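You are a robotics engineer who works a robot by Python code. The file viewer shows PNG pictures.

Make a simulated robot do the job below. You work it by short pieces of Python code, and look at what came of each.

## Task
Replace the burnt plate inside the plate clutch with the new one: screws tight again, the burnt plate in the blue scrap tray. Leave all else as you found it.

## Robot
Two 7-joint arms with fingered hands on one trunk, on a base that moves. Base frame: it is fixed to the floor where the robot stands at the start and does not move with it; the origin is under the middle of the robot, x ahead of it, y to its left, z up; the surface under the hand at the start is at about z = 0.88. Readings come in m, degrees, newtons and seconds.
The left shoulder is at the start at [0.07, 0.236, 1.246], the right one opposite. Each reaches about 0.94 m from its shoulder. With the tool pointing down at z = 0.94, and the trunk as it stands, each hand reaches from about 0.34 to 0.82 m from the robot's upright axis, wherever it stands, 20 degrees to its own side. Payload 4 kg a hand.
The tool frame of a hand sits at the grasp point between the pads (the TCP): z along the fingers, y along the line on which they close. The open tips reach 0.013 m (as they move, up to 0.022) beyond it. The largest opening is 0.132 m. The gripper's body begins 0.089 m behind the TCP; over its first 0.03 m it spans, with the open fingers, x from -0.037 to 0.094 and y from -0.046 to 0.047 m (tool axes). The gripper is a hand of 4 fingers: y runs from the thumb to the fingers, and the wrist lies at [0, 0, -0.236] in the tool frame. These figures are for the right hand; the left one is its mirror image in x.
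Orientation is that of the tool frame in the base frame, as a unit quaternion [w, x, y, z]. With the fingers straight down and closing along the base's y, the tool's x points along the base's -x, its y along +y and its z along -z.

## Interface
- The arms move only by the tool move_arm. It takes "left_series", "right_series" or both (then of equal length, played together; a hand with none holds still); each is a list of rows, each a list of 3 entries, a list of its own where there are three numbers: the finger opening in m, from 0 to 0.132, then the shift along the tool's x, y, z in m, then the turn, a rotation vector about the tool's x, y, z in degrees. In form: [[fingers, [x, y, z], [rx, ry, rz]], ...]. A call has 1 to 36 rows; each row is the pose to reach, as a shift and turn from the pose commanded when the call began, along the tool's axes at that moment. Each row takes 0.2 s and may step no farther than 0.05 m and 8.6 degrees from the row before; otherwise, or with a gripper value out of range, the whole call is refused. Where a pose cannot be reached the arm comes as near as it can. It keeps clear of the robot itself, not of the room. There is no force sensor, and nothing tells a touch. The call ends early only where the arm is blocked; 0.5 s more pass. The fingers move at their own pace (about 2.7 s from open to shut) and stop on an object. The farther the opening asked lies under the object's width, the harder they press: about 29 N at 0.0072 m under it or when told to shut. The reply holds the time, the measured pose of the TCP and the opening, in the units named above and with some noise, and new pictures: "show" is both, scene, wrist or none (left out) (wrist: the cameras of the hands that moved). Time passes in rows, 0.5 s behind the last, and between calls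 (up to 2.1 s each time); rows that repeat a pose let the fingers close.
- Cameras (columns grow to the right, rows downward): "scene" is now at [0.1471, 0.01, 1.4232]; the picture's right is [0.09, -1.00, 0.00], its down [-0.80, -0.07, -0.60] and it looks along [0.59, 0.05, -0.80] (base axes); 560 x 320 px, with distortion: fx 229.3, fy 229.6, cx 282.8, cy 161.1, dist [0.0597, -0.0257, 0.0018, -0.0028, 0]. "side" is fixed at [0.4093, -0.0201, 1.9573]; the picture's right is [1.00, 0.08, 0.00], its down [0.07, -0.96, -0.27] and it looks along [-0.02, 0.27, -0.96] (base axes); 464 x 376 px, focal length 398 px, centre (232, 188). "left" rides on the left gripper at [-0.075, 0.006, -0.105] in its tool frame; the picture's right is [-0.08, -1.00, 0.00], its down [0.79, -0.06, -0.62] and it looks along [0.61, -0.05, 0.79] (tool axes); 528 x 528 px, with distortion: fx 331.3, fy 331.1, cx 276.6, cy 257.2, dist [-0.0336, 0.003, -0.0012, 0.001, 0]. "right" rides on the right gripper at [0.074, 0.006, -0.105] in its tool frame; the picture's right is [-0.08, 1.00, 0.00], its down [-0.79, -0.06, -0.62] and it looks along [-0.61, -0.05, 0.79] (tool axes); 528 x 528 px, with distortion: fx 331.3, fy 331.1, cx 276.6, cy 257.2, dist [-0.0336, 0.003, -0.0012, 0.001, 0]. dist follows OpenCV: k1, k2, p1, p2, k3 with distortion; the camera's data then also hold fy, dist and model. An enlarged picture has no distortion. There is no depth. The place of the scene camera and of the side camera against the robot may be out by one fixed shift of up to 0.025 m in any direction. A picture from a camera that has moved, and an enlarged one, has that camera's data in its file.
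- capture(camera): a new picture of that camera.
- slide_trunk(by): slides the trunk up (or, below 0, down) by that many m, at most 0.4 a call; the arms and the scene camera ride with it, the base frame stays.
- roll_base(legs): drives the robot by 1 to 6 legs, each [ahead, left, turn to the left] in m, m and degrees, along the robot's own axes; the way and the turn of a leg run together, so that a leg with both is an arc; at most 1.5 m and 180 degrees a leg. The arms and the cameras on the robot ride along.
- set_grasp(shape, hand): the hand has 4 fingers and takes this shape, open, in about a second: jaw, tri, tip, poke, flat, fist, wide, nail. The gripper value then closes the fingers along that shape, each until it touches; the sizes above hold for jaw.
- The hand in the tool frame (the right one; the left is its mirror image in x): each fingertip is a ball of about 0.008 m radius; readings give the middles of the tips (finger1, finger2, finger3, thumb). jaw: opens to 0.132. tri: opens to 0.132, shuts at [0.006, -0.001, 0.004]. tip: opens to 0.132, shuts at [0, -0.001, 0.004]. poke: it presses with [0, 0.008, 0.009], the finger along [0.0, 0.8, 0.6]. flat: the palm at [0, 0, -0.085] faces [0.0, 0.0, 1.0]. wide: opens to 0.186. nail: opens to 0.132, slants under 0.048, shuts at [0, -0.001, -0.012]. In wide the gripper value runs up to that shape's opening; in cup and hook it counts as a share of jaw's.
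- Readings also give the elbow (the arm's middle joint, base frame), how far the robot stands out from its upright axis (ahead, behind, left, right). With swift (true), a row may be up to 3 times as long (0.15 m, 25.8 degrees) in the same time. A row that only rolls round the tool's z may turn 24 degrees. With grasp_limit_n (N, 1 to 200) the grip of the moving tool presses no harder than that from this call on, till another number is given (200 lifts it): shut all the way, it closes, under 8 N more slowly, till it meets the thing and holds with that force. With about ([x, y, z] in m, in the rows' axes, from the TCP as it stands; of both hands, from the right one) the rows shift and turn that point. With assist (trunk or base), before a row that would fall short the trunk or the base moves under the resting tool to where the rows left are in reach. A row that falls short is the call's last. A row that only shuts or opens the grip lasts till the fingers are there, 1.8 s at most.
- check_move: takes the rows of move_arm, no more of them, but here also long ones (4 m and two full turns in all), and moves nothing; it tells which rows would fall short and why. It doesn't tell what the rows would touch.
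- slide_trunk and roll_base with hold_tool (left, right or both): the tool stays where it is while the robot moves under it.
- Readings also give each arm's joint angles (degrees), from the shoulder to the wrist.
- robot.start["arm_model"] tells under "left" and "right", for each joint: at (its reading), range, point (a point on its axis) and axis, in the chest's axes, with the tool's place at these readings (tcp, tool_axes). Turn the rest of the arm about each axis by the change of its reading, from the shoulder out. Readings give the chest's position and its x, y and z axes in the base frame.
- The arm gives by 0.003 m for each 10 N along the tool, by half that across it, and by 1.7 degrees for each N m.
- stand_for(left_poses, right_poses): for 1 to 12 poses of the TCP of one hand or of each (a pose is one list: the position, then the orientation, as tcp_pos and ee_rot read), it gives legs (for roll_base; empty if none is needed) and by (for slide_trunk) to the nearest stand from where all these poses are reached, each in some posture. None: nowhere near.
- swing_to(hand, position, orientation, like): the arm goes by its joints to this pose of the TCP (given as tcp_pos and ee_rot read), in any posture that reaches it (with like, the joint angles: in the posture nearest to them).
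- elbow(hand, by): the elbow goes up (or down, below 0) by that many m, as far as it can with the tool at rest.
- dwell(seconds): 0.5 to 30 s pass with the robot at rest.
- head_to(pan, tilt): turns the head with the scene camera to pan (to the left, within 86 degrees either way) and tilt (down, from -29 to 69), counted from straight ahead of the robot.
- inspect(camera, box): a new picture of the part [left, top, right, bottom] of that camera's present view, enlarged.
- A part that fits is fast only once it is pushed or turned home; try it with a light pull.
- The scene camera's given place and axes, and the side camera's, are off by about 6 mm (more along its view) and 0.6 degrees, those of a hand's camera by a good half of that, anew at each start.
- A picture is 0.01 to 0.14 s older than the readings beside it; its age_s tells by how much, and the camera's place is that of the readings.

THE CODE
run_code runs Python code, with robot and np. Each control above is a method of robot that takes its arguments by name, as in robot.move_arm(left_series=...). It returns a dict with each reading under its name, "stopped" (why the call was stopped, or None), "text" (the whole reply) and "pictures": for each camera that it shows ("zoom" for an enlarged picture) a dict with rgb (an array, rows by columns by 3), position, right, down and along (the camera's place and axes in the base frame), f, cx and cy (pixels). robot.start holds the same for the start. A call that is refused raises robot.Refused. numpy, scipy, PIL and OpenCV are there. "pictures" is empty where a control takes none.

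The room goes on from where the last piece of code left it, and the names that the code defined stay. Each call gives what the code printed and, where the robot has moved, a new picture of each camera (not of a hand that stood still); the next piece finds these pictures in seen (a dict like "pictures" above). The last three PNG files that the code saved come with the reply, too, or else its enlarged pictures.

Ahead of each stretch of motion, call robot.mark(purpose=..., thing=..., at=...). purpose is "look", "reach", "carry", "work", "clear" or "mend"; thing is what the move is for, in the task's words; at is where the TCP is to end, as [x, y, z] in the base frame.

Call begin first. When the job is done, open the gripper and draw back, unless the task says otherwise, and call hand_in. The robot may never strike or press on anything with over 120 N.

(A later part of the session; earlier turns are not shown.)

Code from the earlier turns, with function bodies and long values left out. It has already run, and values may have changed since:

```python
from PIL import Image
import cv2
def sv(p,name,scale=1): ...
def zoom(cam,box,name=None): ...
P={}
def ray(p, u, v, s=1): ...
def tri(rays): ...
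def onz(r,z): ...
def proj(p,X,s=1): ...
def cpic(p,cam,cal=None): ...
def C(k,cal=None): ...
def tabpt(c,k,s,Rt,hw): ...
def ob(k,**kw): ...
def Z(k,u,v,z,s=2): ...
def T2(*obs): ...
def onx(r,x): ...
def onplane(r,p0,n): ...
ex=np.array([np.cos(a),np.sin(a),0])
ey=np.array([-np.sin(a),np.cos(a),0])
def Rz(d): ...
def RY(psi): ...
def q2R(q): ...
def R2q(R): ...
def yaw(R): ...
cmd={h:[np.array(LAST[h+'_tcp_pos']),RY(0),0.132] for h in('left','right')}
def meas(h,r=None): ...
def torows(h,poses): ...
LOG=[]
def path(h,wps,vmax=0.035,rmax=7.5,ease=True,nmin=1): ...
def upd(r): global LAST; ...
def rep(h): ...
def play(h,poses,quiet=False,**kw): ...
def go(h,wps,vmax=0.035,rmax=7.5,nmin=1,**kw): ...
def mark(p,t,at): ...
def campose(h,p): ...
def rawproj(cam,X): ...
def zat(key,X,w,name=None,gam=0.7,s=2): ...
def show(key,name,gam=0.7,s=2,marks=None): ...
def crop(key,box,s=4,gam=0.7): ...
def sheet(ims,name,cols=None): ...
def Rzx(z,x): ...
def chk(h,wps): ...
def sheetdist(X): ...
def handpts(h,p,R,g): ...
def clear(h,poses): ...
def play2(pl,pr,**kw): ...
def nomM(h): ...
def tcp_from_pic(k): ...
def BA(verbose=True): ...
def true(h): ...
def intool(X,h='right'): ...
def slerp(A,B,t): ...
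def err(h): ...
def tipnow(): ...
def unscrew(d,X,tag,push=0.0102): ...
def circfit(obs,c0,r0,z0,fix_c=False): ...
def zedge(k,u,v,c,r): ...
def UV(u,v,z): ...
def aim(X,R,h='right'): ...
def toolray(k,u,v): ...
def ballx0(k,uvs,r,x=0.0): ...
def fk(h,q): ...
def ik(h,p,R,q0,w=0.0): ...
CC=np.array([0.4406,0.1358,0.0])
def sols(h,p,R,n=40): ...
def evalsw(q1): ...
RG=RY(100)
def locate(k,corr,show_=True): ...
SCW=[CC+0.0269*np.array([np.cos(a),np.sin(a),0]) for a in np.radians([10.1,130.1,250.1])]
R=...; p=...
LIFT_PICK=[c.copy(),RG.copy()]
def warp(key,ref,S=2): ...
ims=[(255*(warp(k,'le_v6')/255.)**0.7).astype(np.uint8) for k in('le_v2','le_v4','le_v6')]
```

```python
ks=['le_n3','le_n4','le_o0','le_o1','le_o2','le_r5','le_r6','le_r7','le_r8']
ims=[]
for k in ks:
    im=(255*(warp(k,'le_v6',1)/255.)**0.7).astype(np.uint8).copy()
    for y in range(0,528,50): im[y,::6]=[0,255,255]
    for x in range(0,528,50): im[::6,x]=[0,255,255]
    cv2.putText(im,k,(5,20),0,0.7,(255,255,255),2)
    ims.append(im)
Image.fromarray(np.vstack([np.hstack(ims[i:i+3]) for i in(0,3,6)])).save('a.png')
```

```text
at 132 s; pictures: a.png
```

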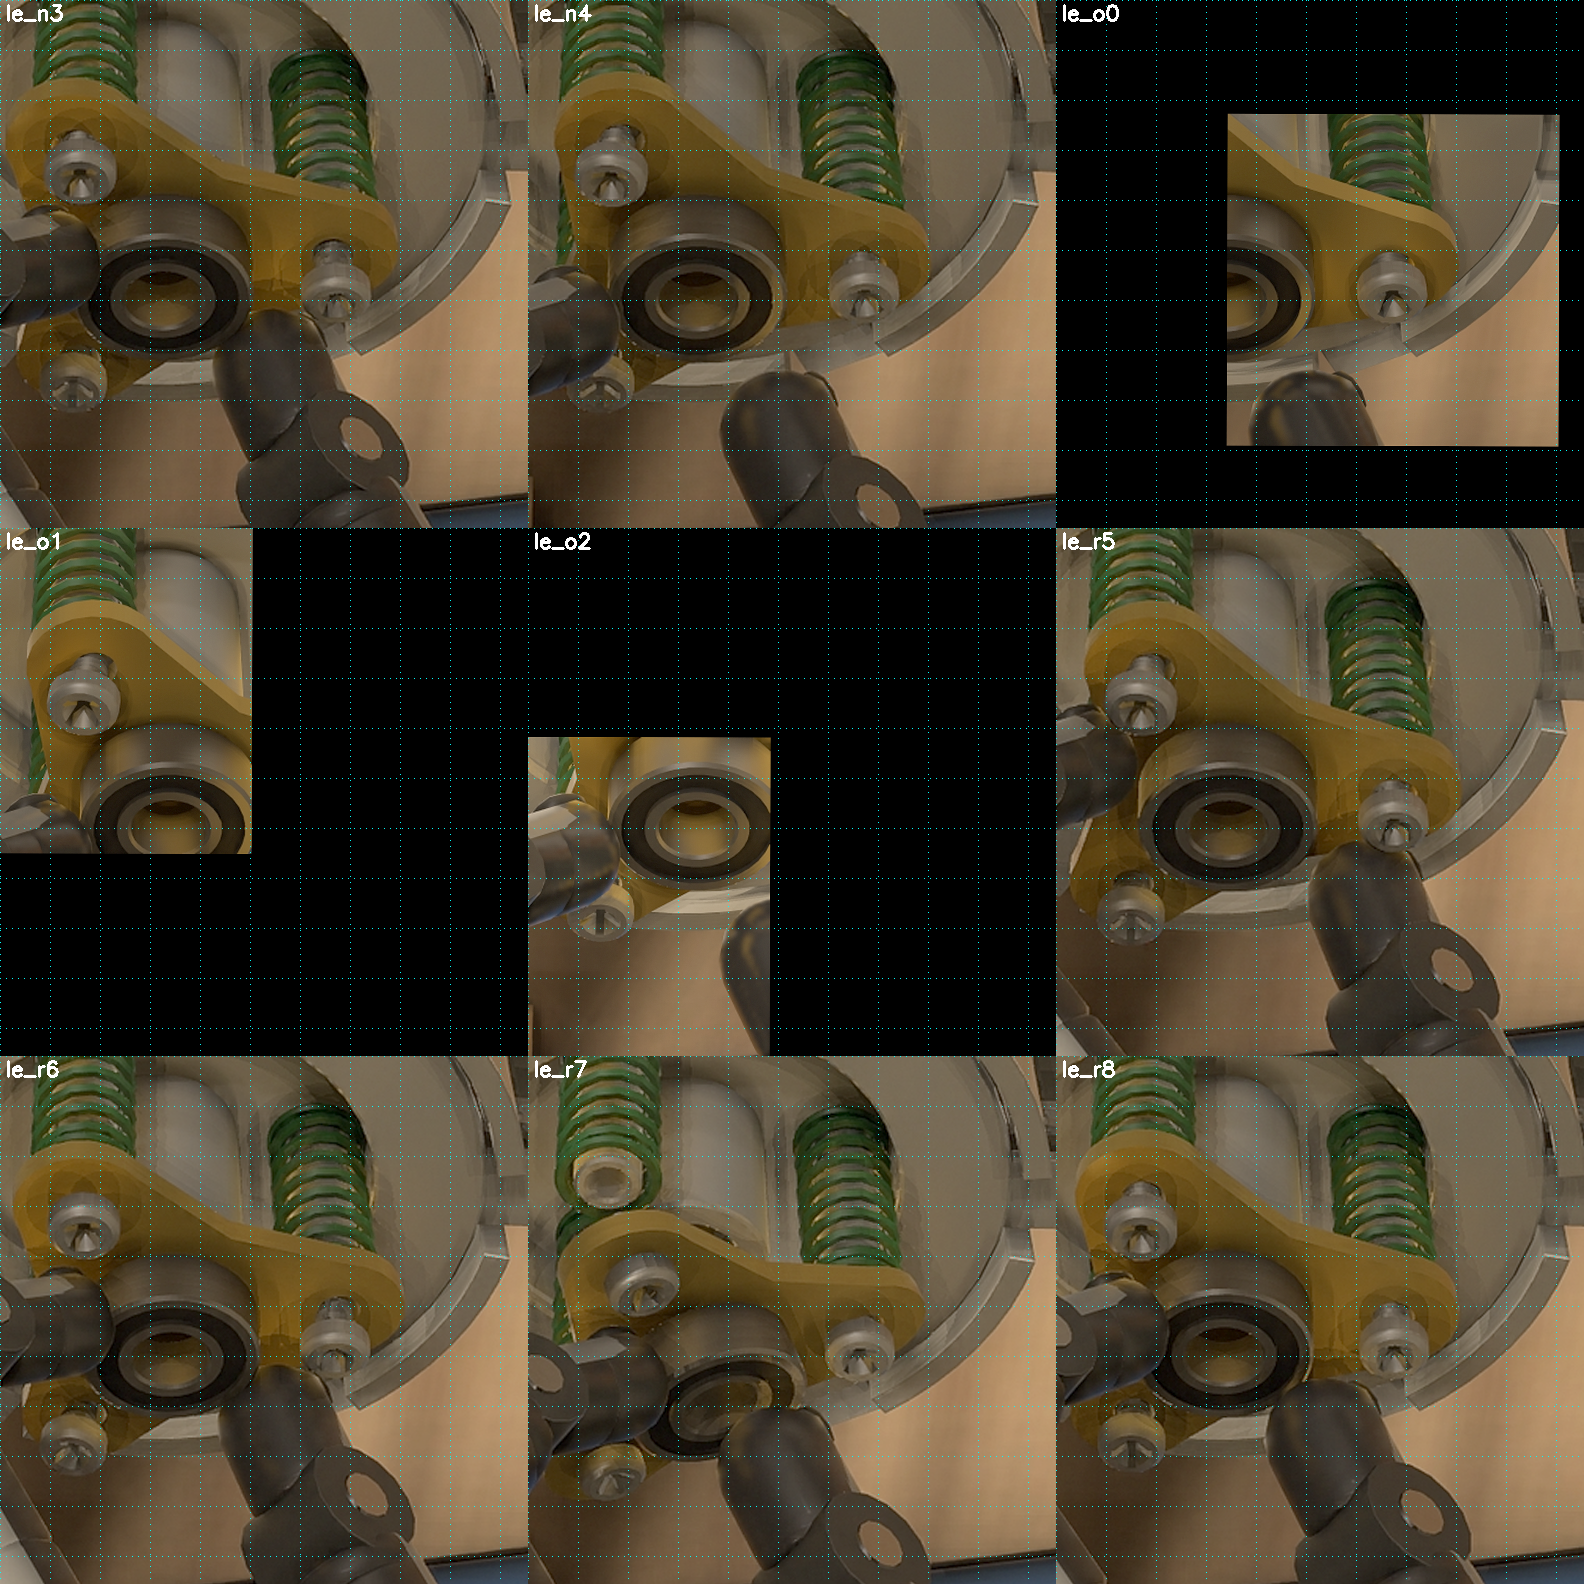

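```python
def topview(key,X,half=0.009,n=180,gam=0.7):
    q=C(key);g=np.linspace(-half,half,n)
    # picture up = +x, left = +y
    XX=X[0]-g[:,None]+0*g[None,:];YY=X[1]-g[None,:]+0*g[:,None]
    D=np.stack([XX,YY,np.full_like(XX,X[2])],-1)-np.array(q['position'])
    zc=D@np.array(q['along']);u=q['cx']+q['f']*(D@np.array(q['right']))/zc;v=q['cy']+q['f']*(D@np.array(q['down']))/zc
    im=cv2.remap(P[key]['rgb'],u.astype(np.float32),v.astype(np.float32),cv2.INTER_CUBIC)
    return (255*(im/255.)**gam).astype(np.uint8)
rows=[]
for ks in (['le_m3','le_n3','le_n4','le_r3','le_r5','le_r6','le_r7','le_r8'],['le_s1','le_s2','le_u3','le_v2','le_v3','le_v4','le_v5','le_v6'],['ri_n1','ri_n3','ri_n4','ri_r2','ri_s1','ri_v1','ri_v4','ri_v5']):
  for s in (0,1,2):
    row=[]
    for k in ks:
        im=topview(k,np.array([*SCW[s][:2],0.9887])).copy();cv2.putText(im,k+' S%d'%s,(2,14),0,0.45,(255,255,255),1);row.append(im)
    rows.append(np.hstack(row))
Image.fromarray(np.vstack(rows)).save('a.png')
```

```text
at 132 s; pictures: a.png
```

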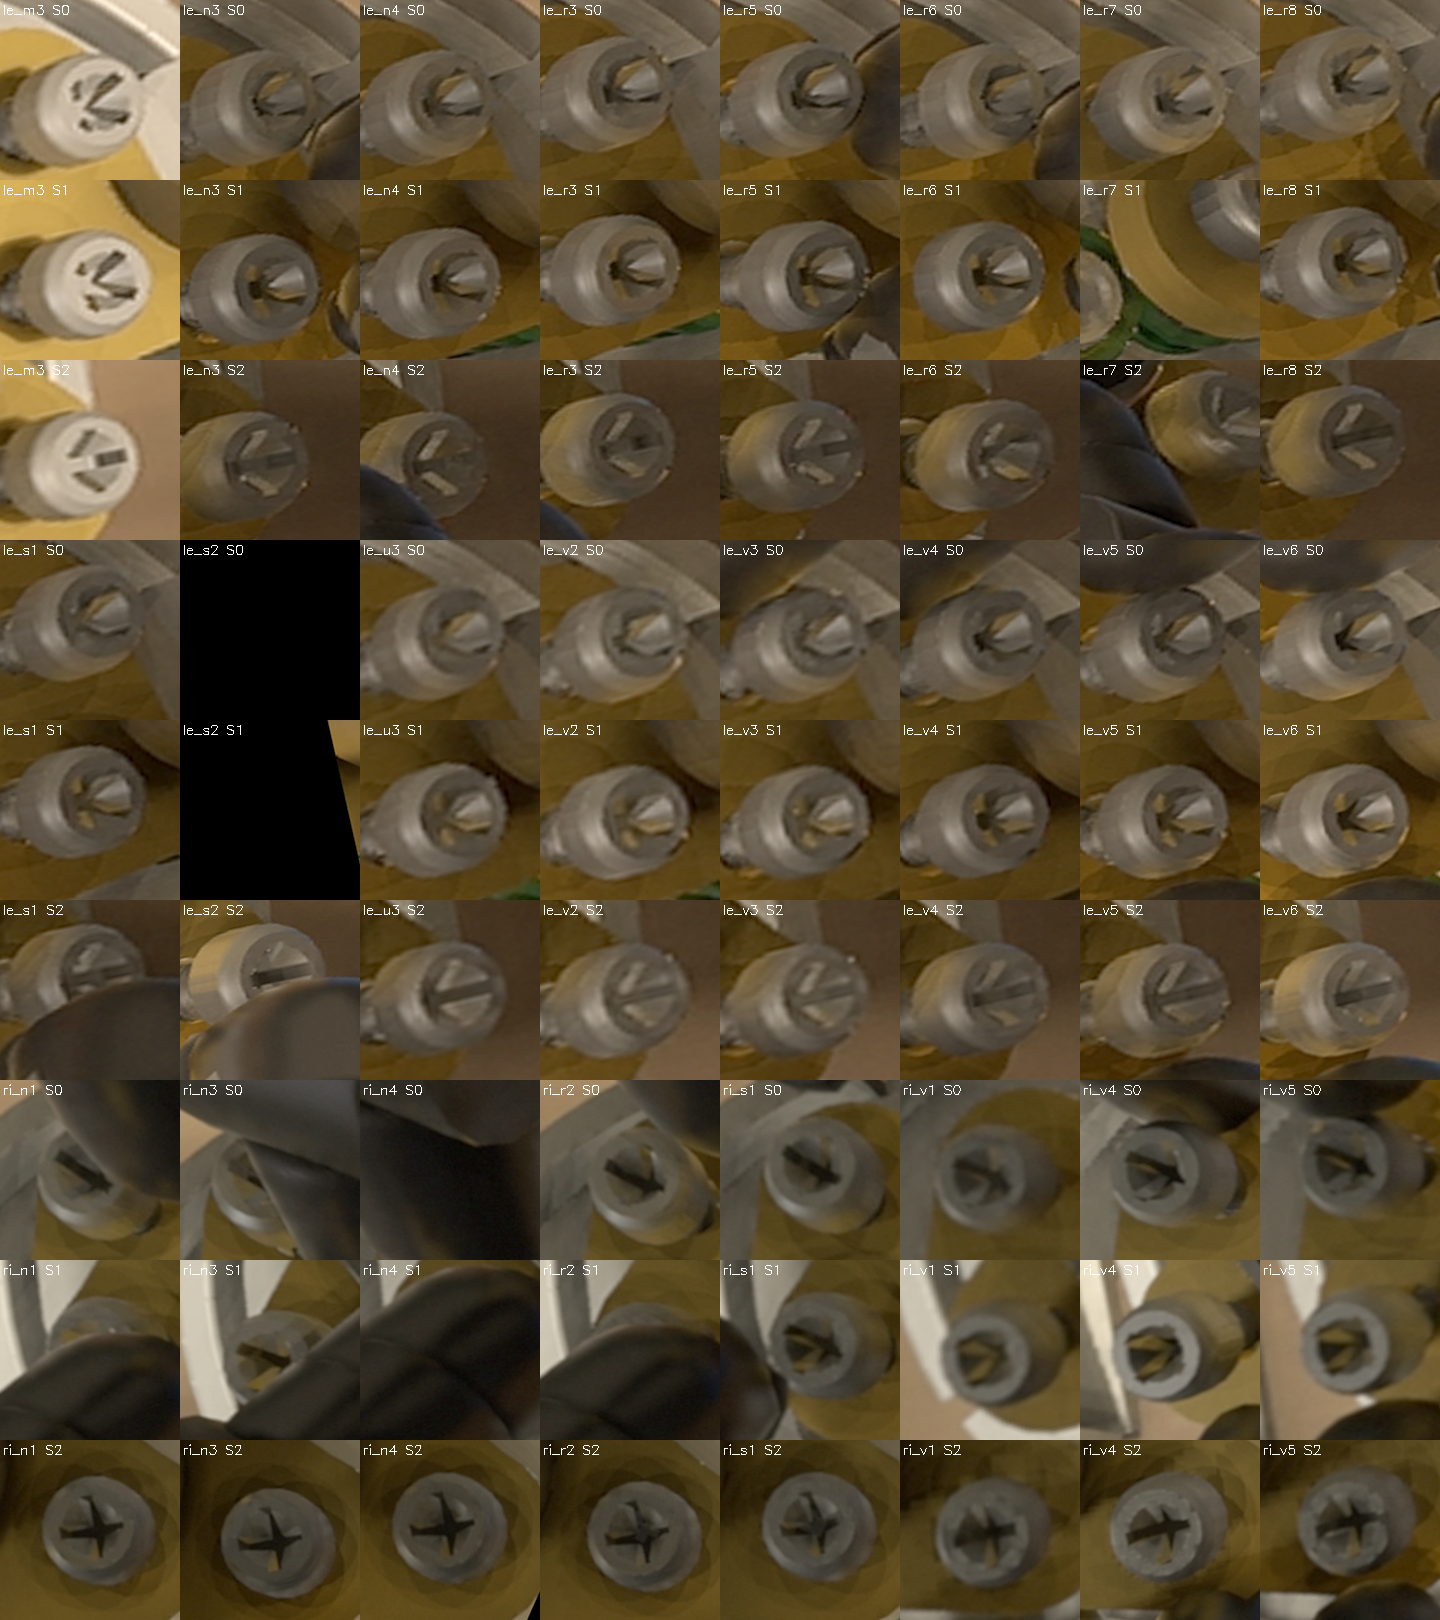

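```python
def warpt(key,ref,S=2):
    """same camera, fixed in the tool frame"""
    a=P[key];b=P[ref]
    def K(p): return np.array([[p['f'],0,p['cx']],[0,p['f'],p['cy']],[0,0,1.]])
    def RR(p,k): return np.array([p['right'],p['down'],p['along']],float)@tcp_from_pic(k)[1]
    H=K(b)@RR(b,ref)@RR(a,key).T@np.linalg.inv(K(a))
    Sx=np.diag([S,S,1.]);h,w=b['rgb'].shape[:2]
    return cv2.warpPerspective(a['rgb'],Sx@H,(w*S,h*S),flags=cv2.INTER_CUBIC)
for k,n in zip(('ri_v4','ri_v5'),'ab'):
    im=(255*(warpt(k,'ri_v5')/255.)**0.5).astype(np.uint8).copy()
    for y in range(0,1056,100): im[y,::6]=[0,255,255]
    for x in range(0,1056,100): im[::6,x]=[0,255,255]
    Image.fromarray(im).save(n+'.png')
```

```text
at 132 s; pictures: a.png, b.png
```

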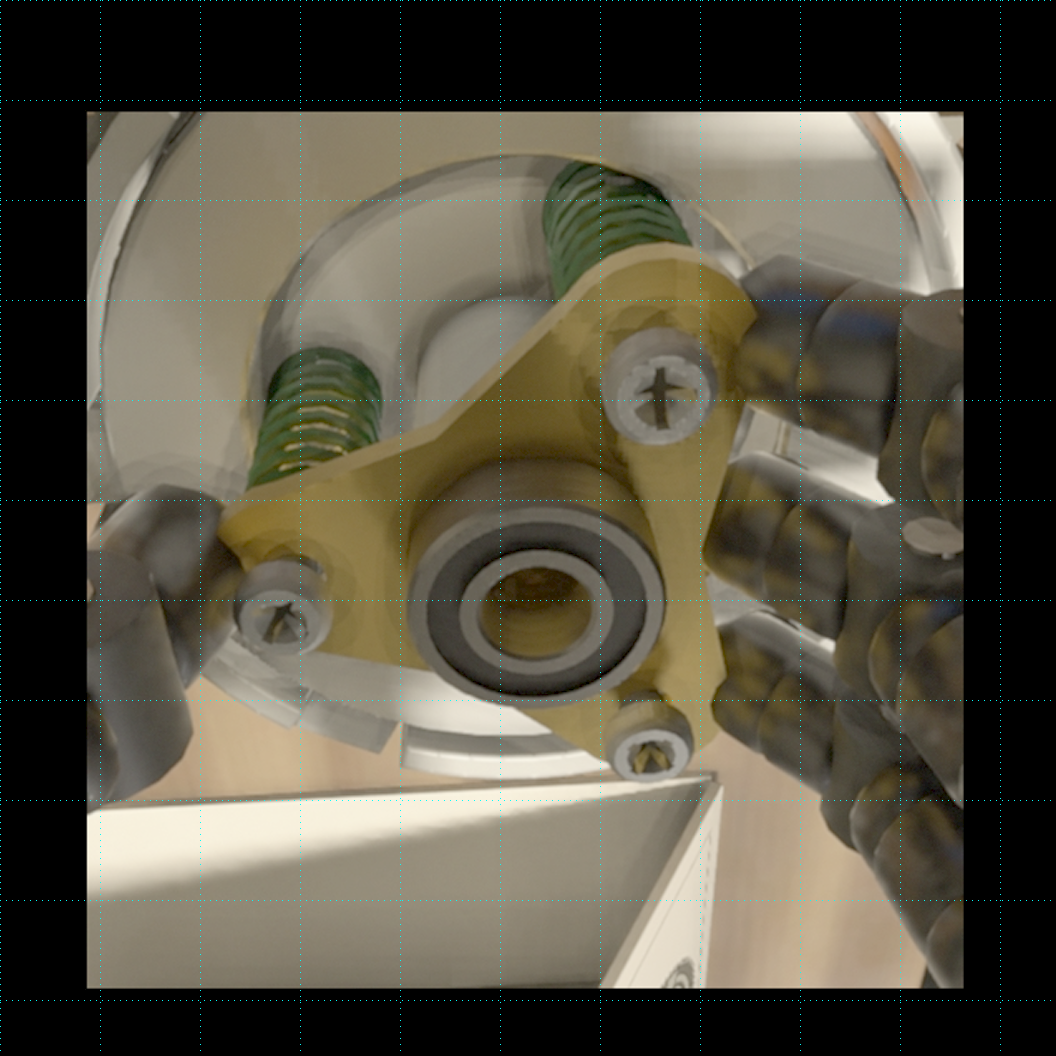

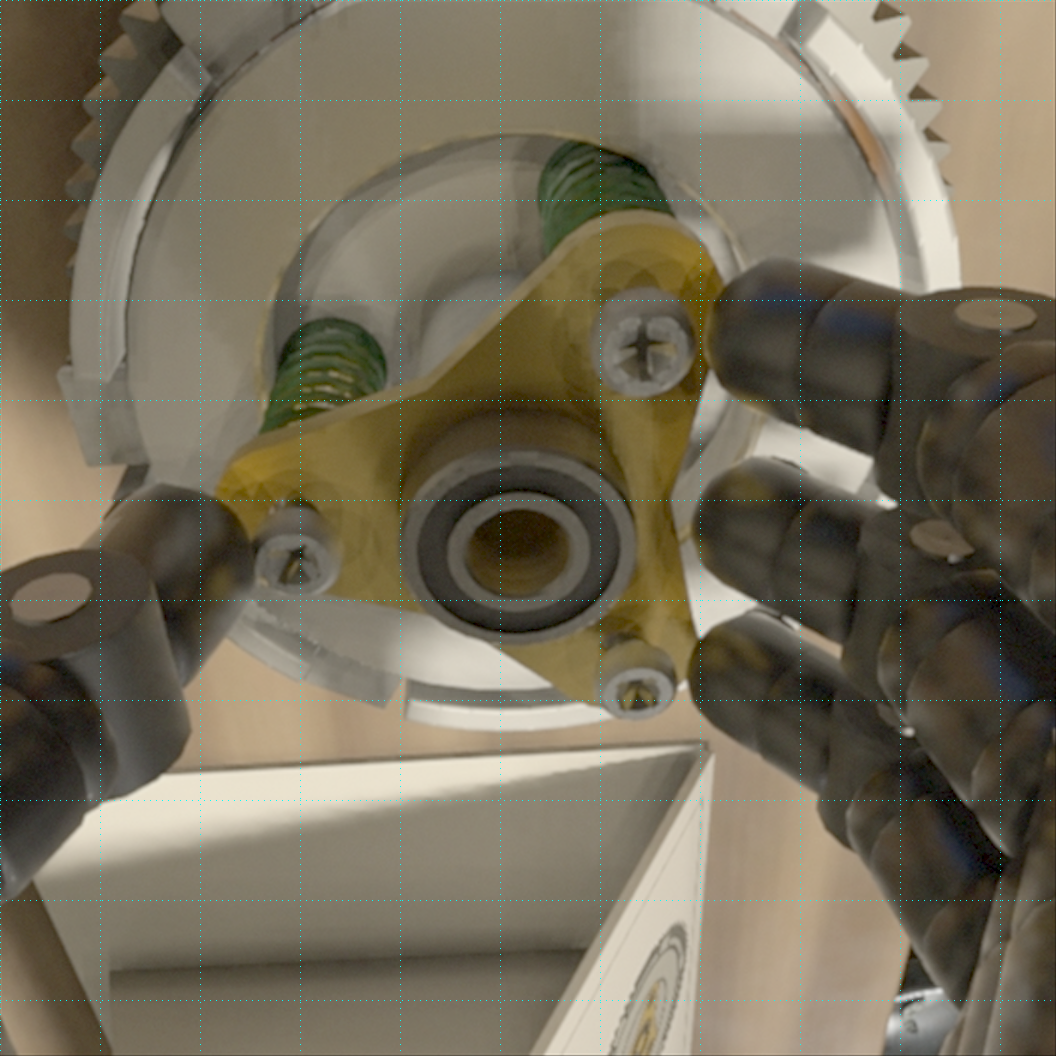

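```python
for k,th,f2,f1 in (('ri_v2',[(192,540),(185,512),(165,492),(180,585)],[(763,500),(772,472),(800,447),(775,530)],[(782,325),(792,295),(820,270),(795,358)]),
                   ('ri_v5',[(254,565),(245,530),(218,500),(242,605)],[(692,525),(702,492),(730,468),(705,558)],[(708,335),(718,298),(745,272),(722,372)])):
    print(k,'thumb',ballx0(k,th,0.0093)*1000,'f2',ballx0(k,f2,0.0082)*1000,'f1',ballx0(k,f1,0.0082,0.023)*1000)
```

```text
ri_v2 thumb [-46.5288   4.2206] f2 [44.8781  4.4283] f1 [44.8993  4.6385]
ri_v5 thumb [-34.7768   3.892 ] f2 [34.128   4.4186] f1 [34.7155  4.8864]
at 132 s; pictures: none, as the robot has not moved
```

```python
def tv(key,X,half=0.05,n=1000,gam=0.6,pose=None,yawd=10.):
    """top view; picture right = +u (table depth), up = +v"""
    q=dict(C(key))
    if pose is not None:
        p0,R0_=tcp_from_pic(key);Q=pose[1]@R0_.T
        q['position']=pose[0]+Q@(q['position']-p0)
        for a in('right','down','along'): q[a]=Q@q[a]
    g=np.linspace(-half,half,n);e1=Rz(yawd)[:,0];e2=Rz(yawd)[:,1]
    W=np.asarray(X)+g[None,:,None]*e1-g[:,None,None]*e2
    D=W-np.array(q['position']);zc=D@np.array(q['along']);u=q['cx']+q['f']*(D@np.array(q['right']))/zc;v=q['cy']+q['f']*(D@np.array(q['down']))/zc
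    im=cv2.remap(P[key]['rgb'],u.astype(np.float32),v.astype(np.float32),cv2.INTER_CUBIC)
    im=(255*(im/255.)**gam).astype(np.uint8).copy()
    st=int(round(0.01/(2*half)*n))
    for y in range((n//2)%st,n,st): im[y,::5]=[0,255,255];im[::5,y]=[0,255,255]
    return im
pose2=(p,R)
X=np.array([*CC[:2],0.9793])
a=tv('ri_v2',X,pose=pose2);b=tv('ri_v4',X,pose=pose2);c_=tv('le_v2',X)
for im in (a,b,c_):
    for k in range(3): cv2.circle(im,(int(500+269*np.cos(k*2.0944)),int(500-269*np.sin(k*2.0944))),100,(255,0,255),1)
for im,n in zip((a,b,c_),'abc'): Image.fromarray(im).save(n+'.png')
```

```text
at 132 s; pictures: a.png, b.png, c.png
```

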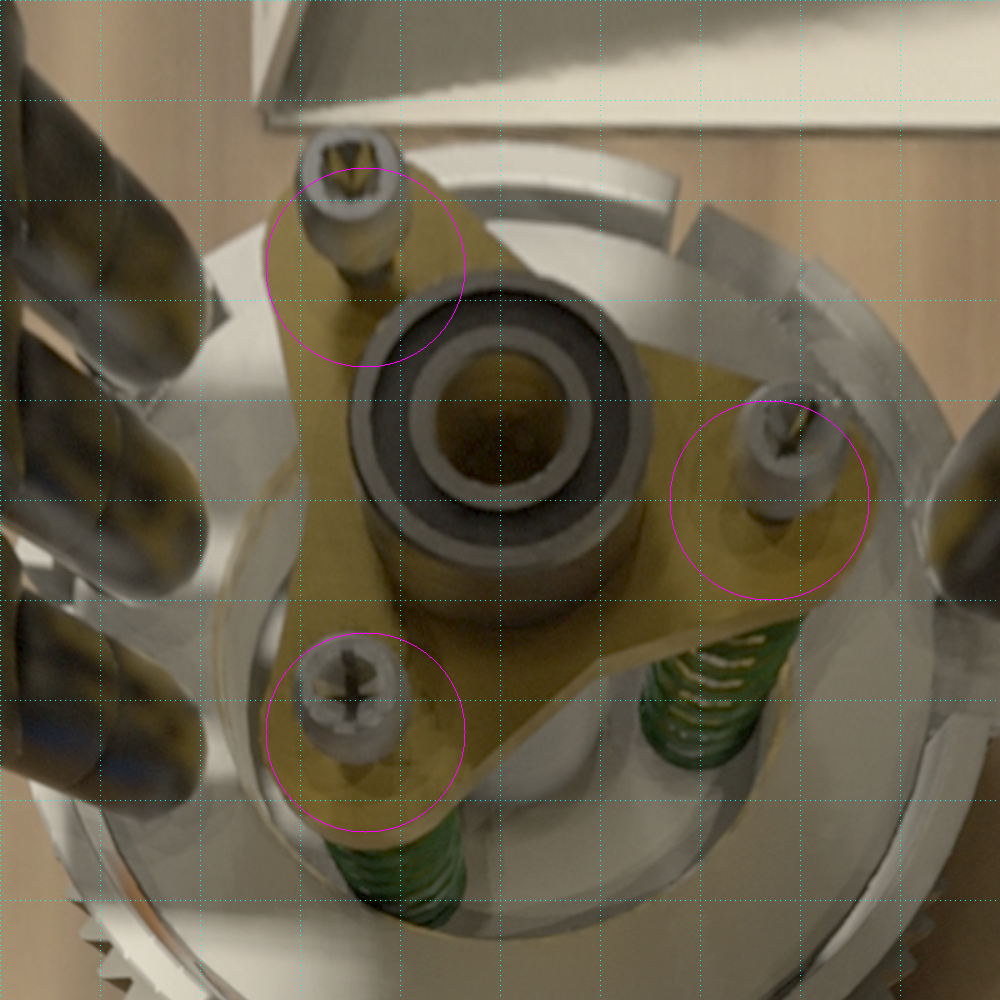

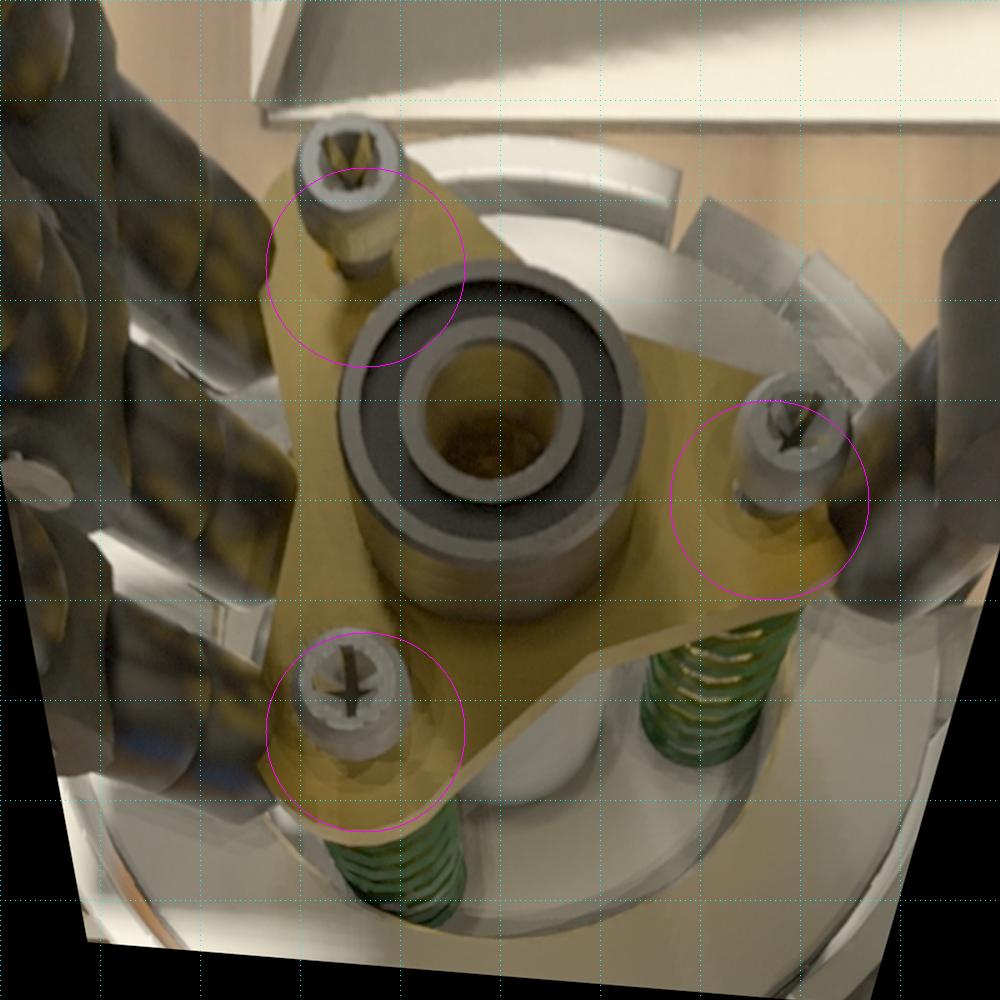

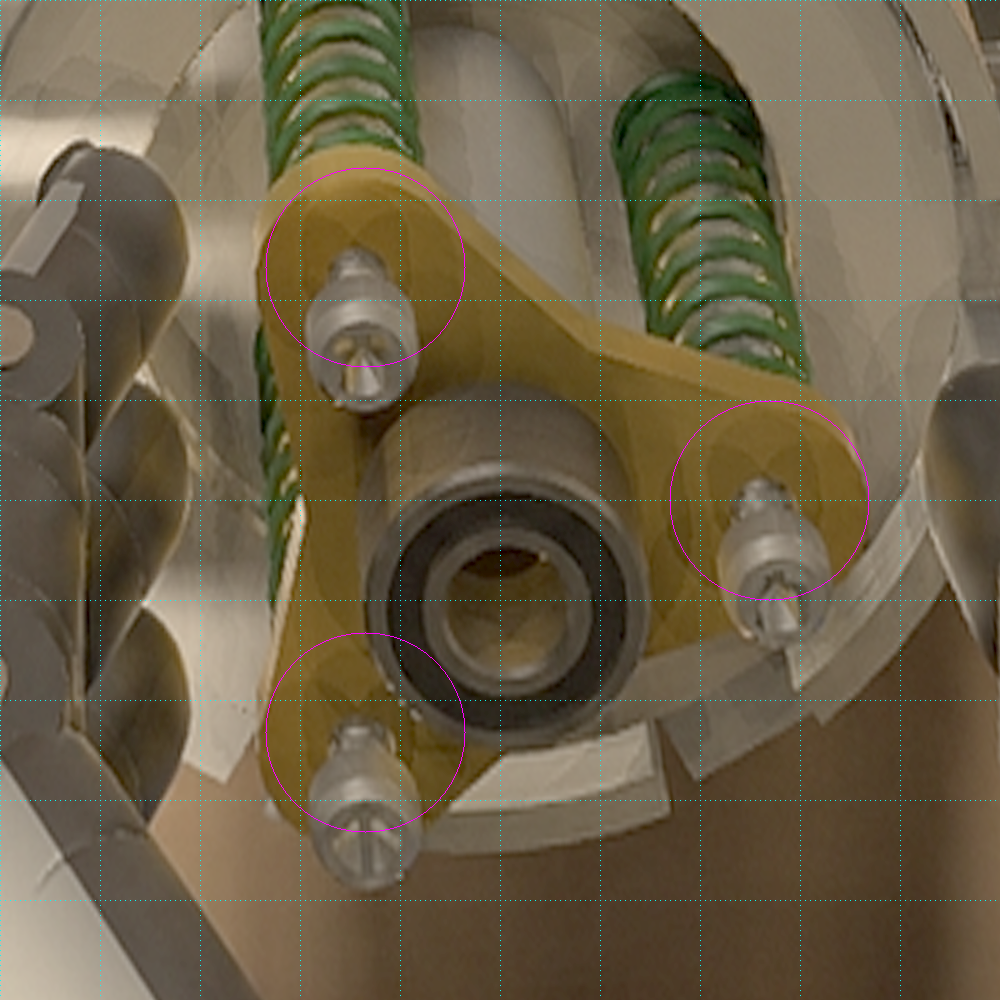

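```python
c0=LIFT_PICK[0]+0.001*ex+np.array([0,0,0.002])
mark('mend','lifter plate: grip it anew by its rim',c0)
c=cmd['right'][0].copy()
play('right',[(c,RG,0.064),(c0+[0,0,0.005],RG,0.064),(c0,RG,0.064),(c0,RG,0.064),(c0,RG,0.044),(c0,RG,0.044),(c0,RG,0.044)],grasp_limit_n=7)
zat('ri_w1',np.array([0.4406,0.1358,0.98]),280,'a.png')
zat('le_w1',np.array([0.4406,0.1358,0.982]),70,'b.png')
```

```text
right t 135.1 pos [0.448  0.1398 0.986 ] yaw 100.0 err mm [-2.0046  0.8954  3.2   ] rot err [ 0.16  0.01 -0.02] gap 0.0489 stopped None
   tips [[0.0229, 0.0327, 0.0046], [-0.0006, 0.0309, 0.0054], [-0.0232, 0.0334, 0.0054], [0.0, -0.0338, 0.0024]] j [122.5, 8.1, -120.1, 106.5, -57.0, 23.9, 15.0] chest [0.0032, 0.0032, 1.2461]
at 135 s; pictures: scene, right, side, a.png, b.png
```

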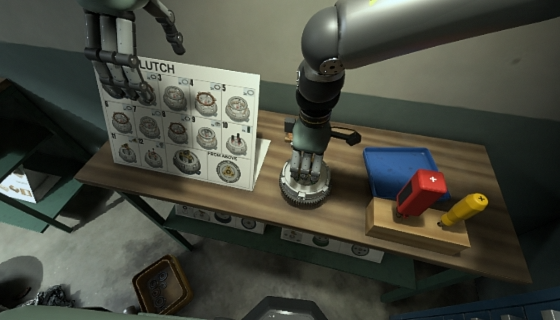

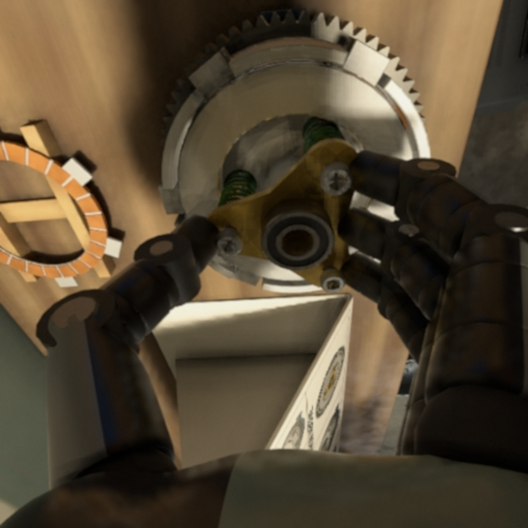

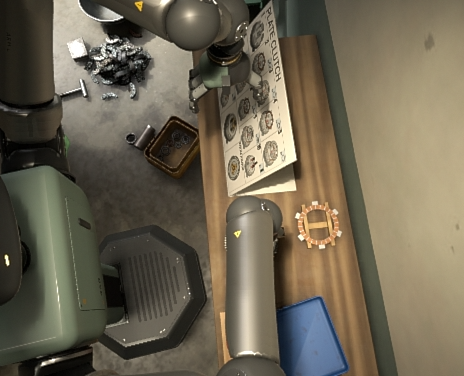

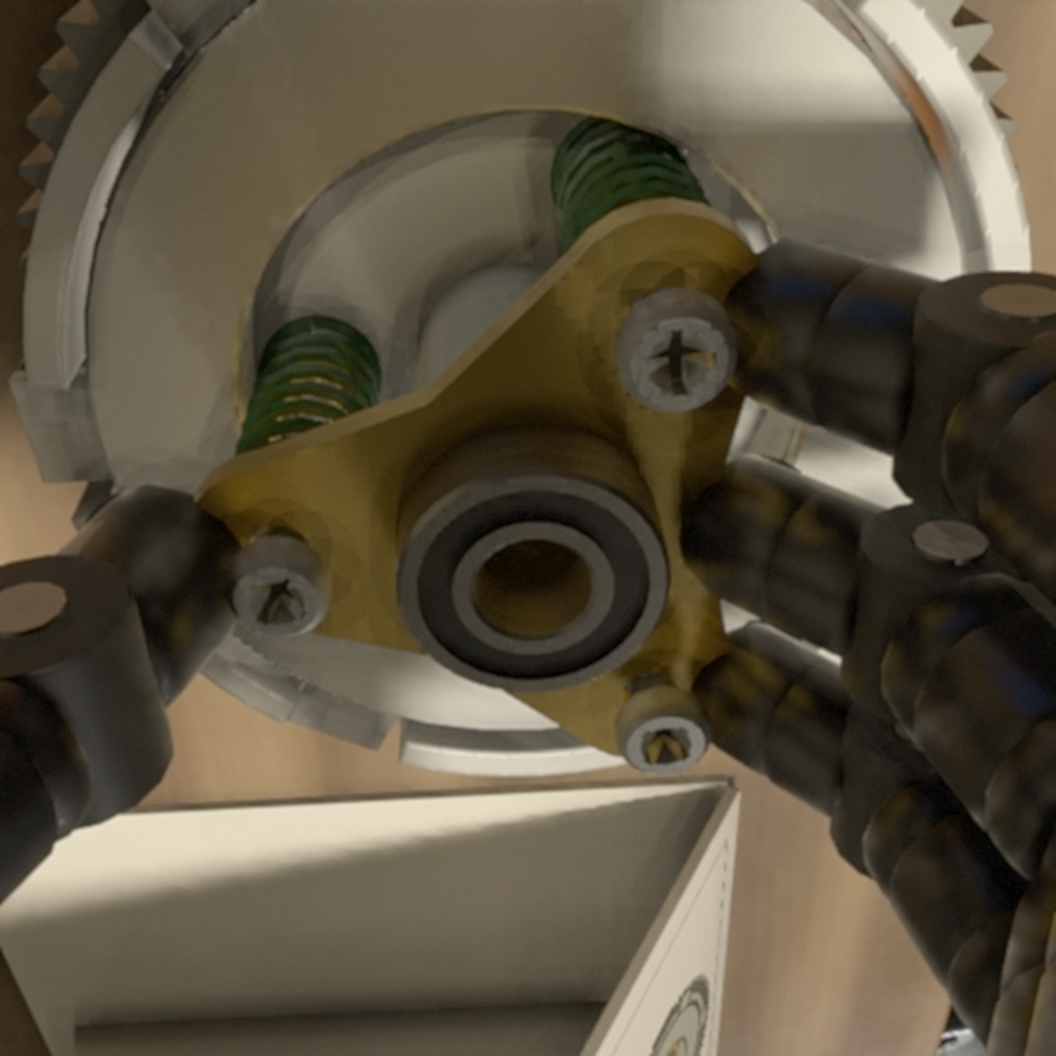

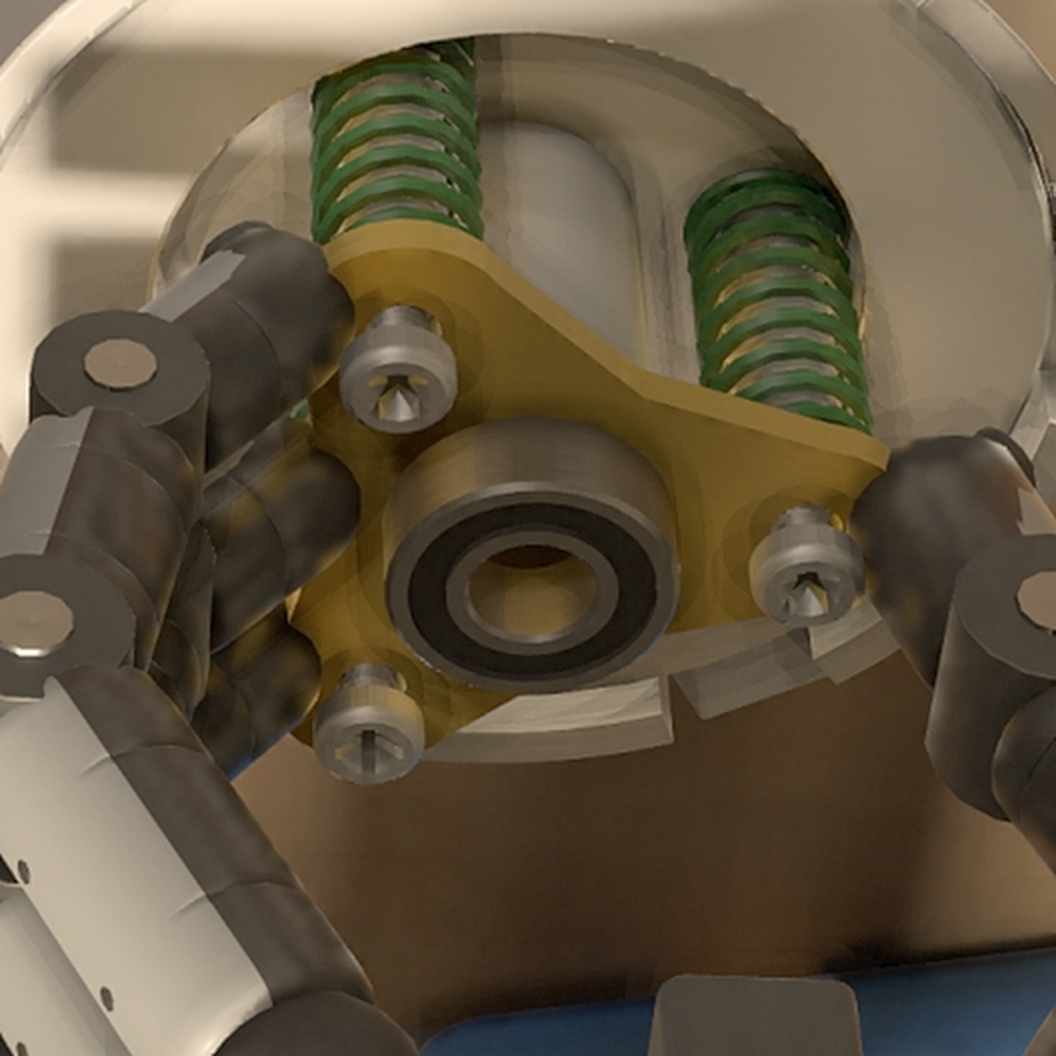

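```python
def S_(i,z=0.9887): return np.array([*SCW[i][:2],z])
for k,pp in (('ri_v4',[(238,612),(682,775),(692,345)]),('ri_v5',[(296,565),(638,696),(644,352)]),('ri_w1',[(282,600),(665,745),(677,365)])):
    p,R=locate(k,[(S_(i),*pp[i]) for i in range(3)]);print(k,p,'u,v',(p-CC)@ex,(p-CC)@ey, tcp_from_pic(k)[0])
k='ri_w1'
print('thumb',ballx0(k,[(240,548),(225,520),(195,497),(150,486)],0.0093)*1000)
```

```text
locate: shift mm [ 0.4774 -1.421   0.425 ] yaw -0.34 res [-0.6  1.6 -0.9 -1.8  1.3  0.1]
ri_v4 [0.4472 0.1363 0.9814] u,v 0.006559146208824631 -0.0006730072675907198 [0.4467 0.1377 0.981 ]
locate: shift mm [-0.5307 -0.0614 -0.5594] yaw -0.22 res [-1.1  0.4  0.2 -1.6  0.8  0.9]
ri_v5 [0.447  0.1357 0.993 ] u,v 0.006302159330952481 -0.001212065959909652 [0.4475 0.1358 0.9935]
locate: shift mm [ 1.0126 -1.1622  0.2715] yaw -0.24 res [-1.1  0.8 -0.1 -1.8  1.   0.7]
ri_w1 [0.4482 0.1367 0.9859] u,v 0.007621004984999523 -0.0004399551292124238 [0.4472 0.1379 0.9856]
thumb [-33.4012   2.8858]
at 135 s; pictures: none, as the robot has not moved
```

```python
def topv(key,X,half=0.008,n=170): 
    im=topview(key,X,half,n).copy();return im
def grid(ks,zs,name):
    rows=[]
    for s in (0,1,2):
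        row=[]
        for k,z in zip(ks,zs):
            im=topv(k,np.array([*SCW[s][:2],z]));cv2.putText(im,k+' S%d'%s,(2,14),0,0.45,(255,0,255),1);row.append(im)
        rows.append(np.hstack(row))
    return np.vstack(rows)
A=grid(['sc_cl','si_cl','le_cl','ri_e1','le_e1','le_e2','le_e7','ri_e7','le_e8'],[0.9837]*9,'')
B=grid(['ri_g1','le_g1','le_h0','le_h9','le_i1','le_j2','le_k9','le_k20','le_l2'],[0.9837]*2+[0.9887]*7,'')
D=grid(['le_m1','ri_m1','sc_m2','si_m2','le_m3','sc_m3','sc_t1','le_t1','ri_w1'],[0.9887]*9,'')
Image.fromarray(np.vstack([A,B,D])).save('a.png')
```

```text
at 135 s; pictures: a.png
```

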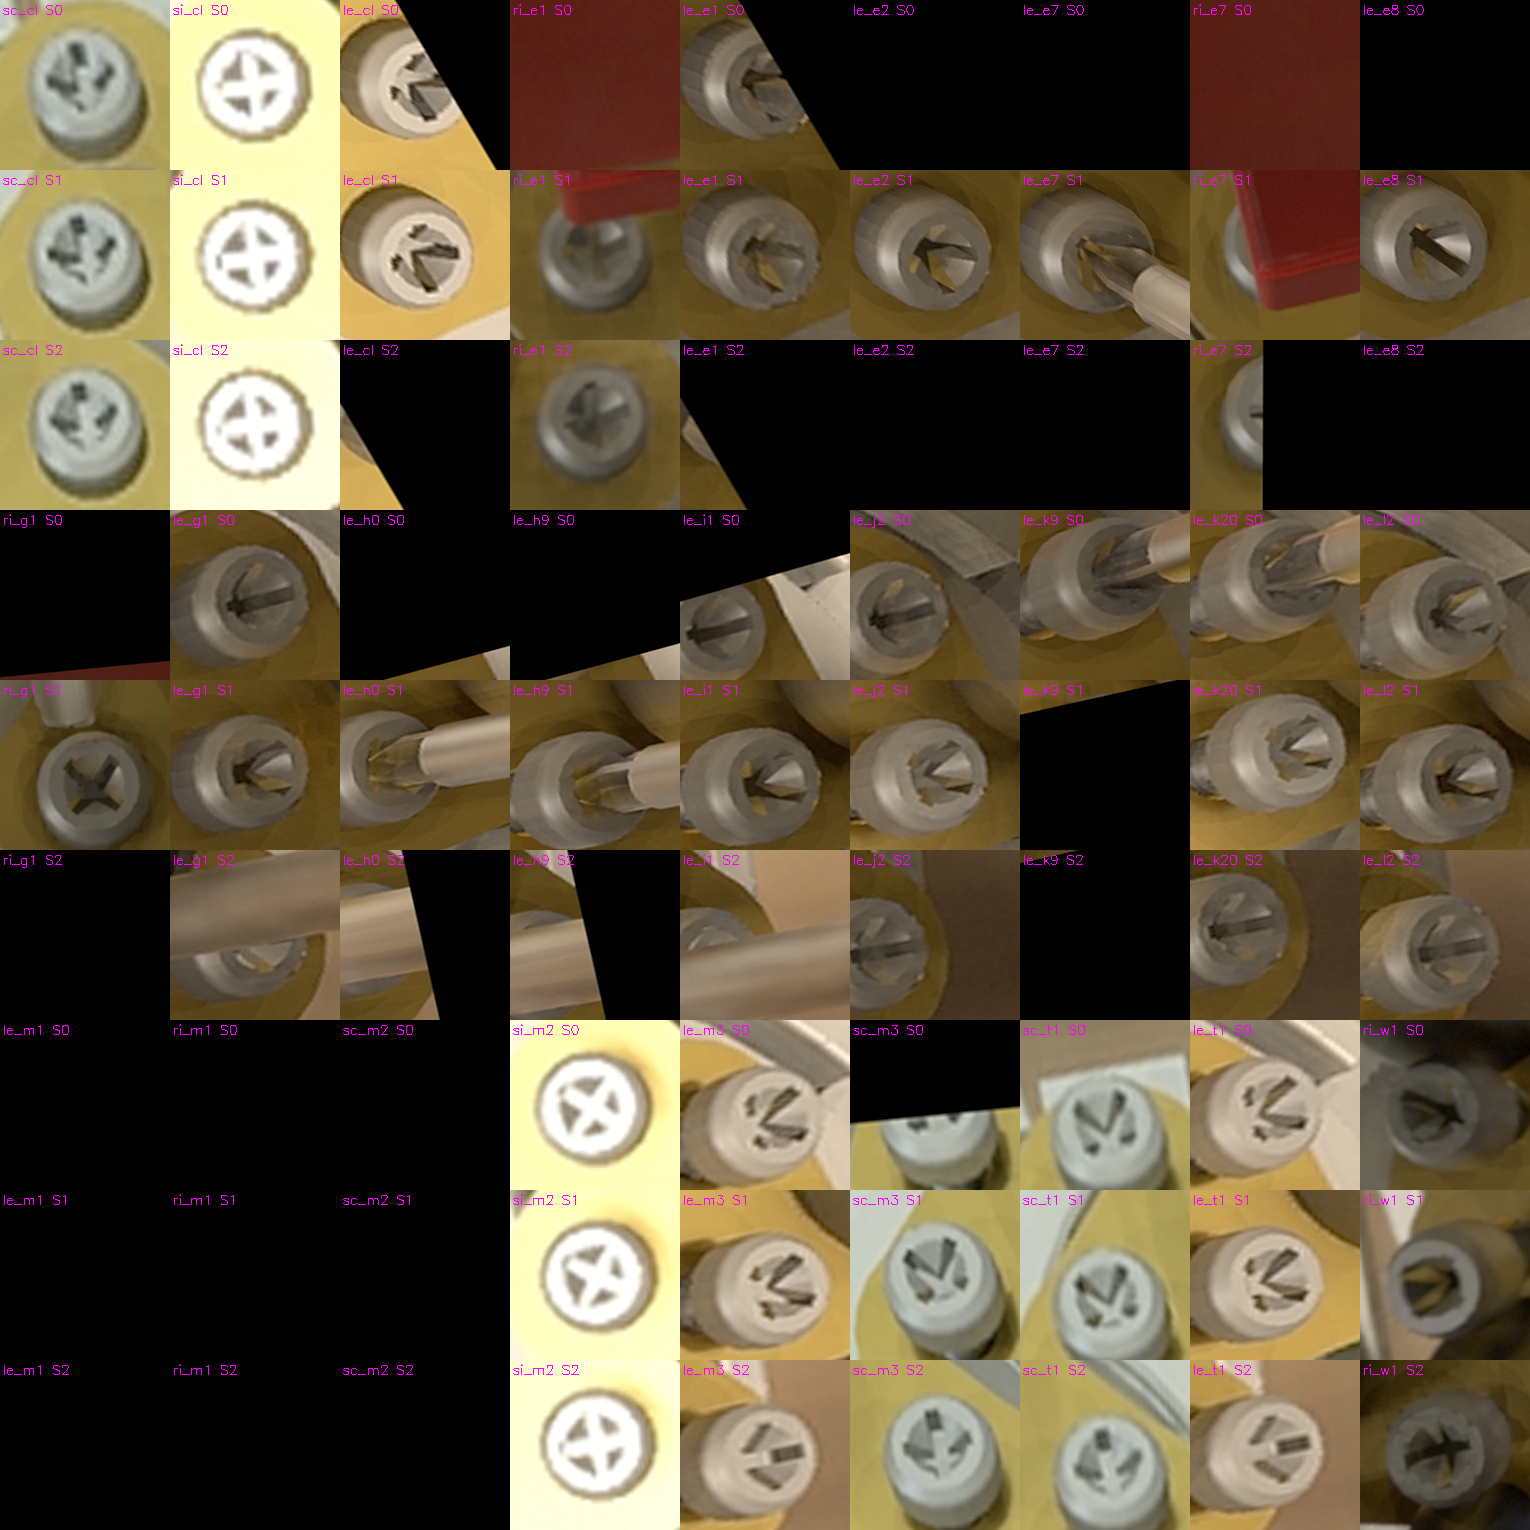

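```python
def tile(ks,s,z=0.9865,half=0.014,n=300):
    row=[]
    for k in ks:
        im=topview(k,np.array([*SCW[s][:2],z]),half,n).copy();cv2.putText(im,k+' S%d'%s,(2,14),0,0.5,(255,0,255),1)
        for x in range(0,n,30): im[::8,x]=[0,255,255]
        row.append(im)
    return np.hstack(row)
Image.fromarray(np.vstack([tile(['le_h0','le_h1','le_h2','le_h9','le_i1'],1),tile(['le_j2','le_k0','le_k1','le_k2','le_k3'],0),tile(['le_k9','le_k20','le_l1','le_l2','le_m3'],0),tile(['le_k20','le_l1','le_l2','le_m3','le_n4'],2),tile(['le_p2','le_q1','le_q2','le_q3','le_q4'],2)])).save('a.png')
for d,c in LOG:
    if 30<d['time_s']<63 or 87<d['time_s']<93: print(round(d['time_s'],1),np.round(c['right'][0],4),np.round(d['right_tcp_pos'],4), round((d['right_tcp_pos'][2]-c['right'][0][2])*1000,1))
```

```text
31.4 [0.4244 0.159  1.1513] [0.4237 0.1577 1.1501] -1.2
32.5 [0.422  0.1571 1.1377] [0.4213 0.1554 1.1373] -0.4
33.6 [0.4218 0.158  1.1292] [0.4207 0.1565 1.1351] 5.9
35.1 [0.4218 0.158  1.1287] [0.4217 0.1569 1.137 ] 8.3
36.7 [0.4218 0.158  1.1318] [0.4219 0.159  1.1386] 6.8
38.7 [0.4218 0.158  1.14  ] [0.4203 0.1569 1.1407] 0.7
39.7 [0.4218 0.158  1.154 ] [0.4195 0.1575 1.1551] 1.1
41.1 [0.4683 0.1429 1.1423] [0.4663 0.1416 1.1431] 0.8
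43.7 [0.4679 0.1444 1.134 ] [0.4662 0.1423 1.1362] 2.2
45.8 [0.4679 0.1444 1.152 ] [0.4668 0.1432 1.1528] 0.8
47.6 [0.4667 0.1437 1.1296] [0.4652 0.1434 1.1376] 8.0
48.7 [0.4667 0.1437 1.1296] [0.4647 0.1423 1.1376] 8.0
49.9 [0.4667 0.1437 1.1296] [0.4648 0.1423 1.1381] 8.5
51.1 [0.4667 0.1437 1.1299] [0.4648 0.1423 1.1381] 8.2
52.6 [0.4667 0.1437 1.1368] [0.4652 0.1414 1.1401] 3.3
58.0 [0.4308 0.1134 1.1438] [0.4293 0.1117 1.1431] -0.7
62.1 [0.4317 0.1138 1.155 ] [0.4307 0.1133 1.157 ] 2.0
87.7 [0.431  0.1124 1.1495] [0.4287 0.1086 1.15  ] 0.5
89.2 [0.431 0.117 1.132] [0.4295 0.116  1.1387] 6.7
90.4 [0.431 0.117 1.132] [0.4287 0.1169 1.1399] 7.9
92.6 [0.431  0.117  1.1562] [0.4286 0.1163 1.156 ] -0.2
at 135 s; pictures: a.png
```

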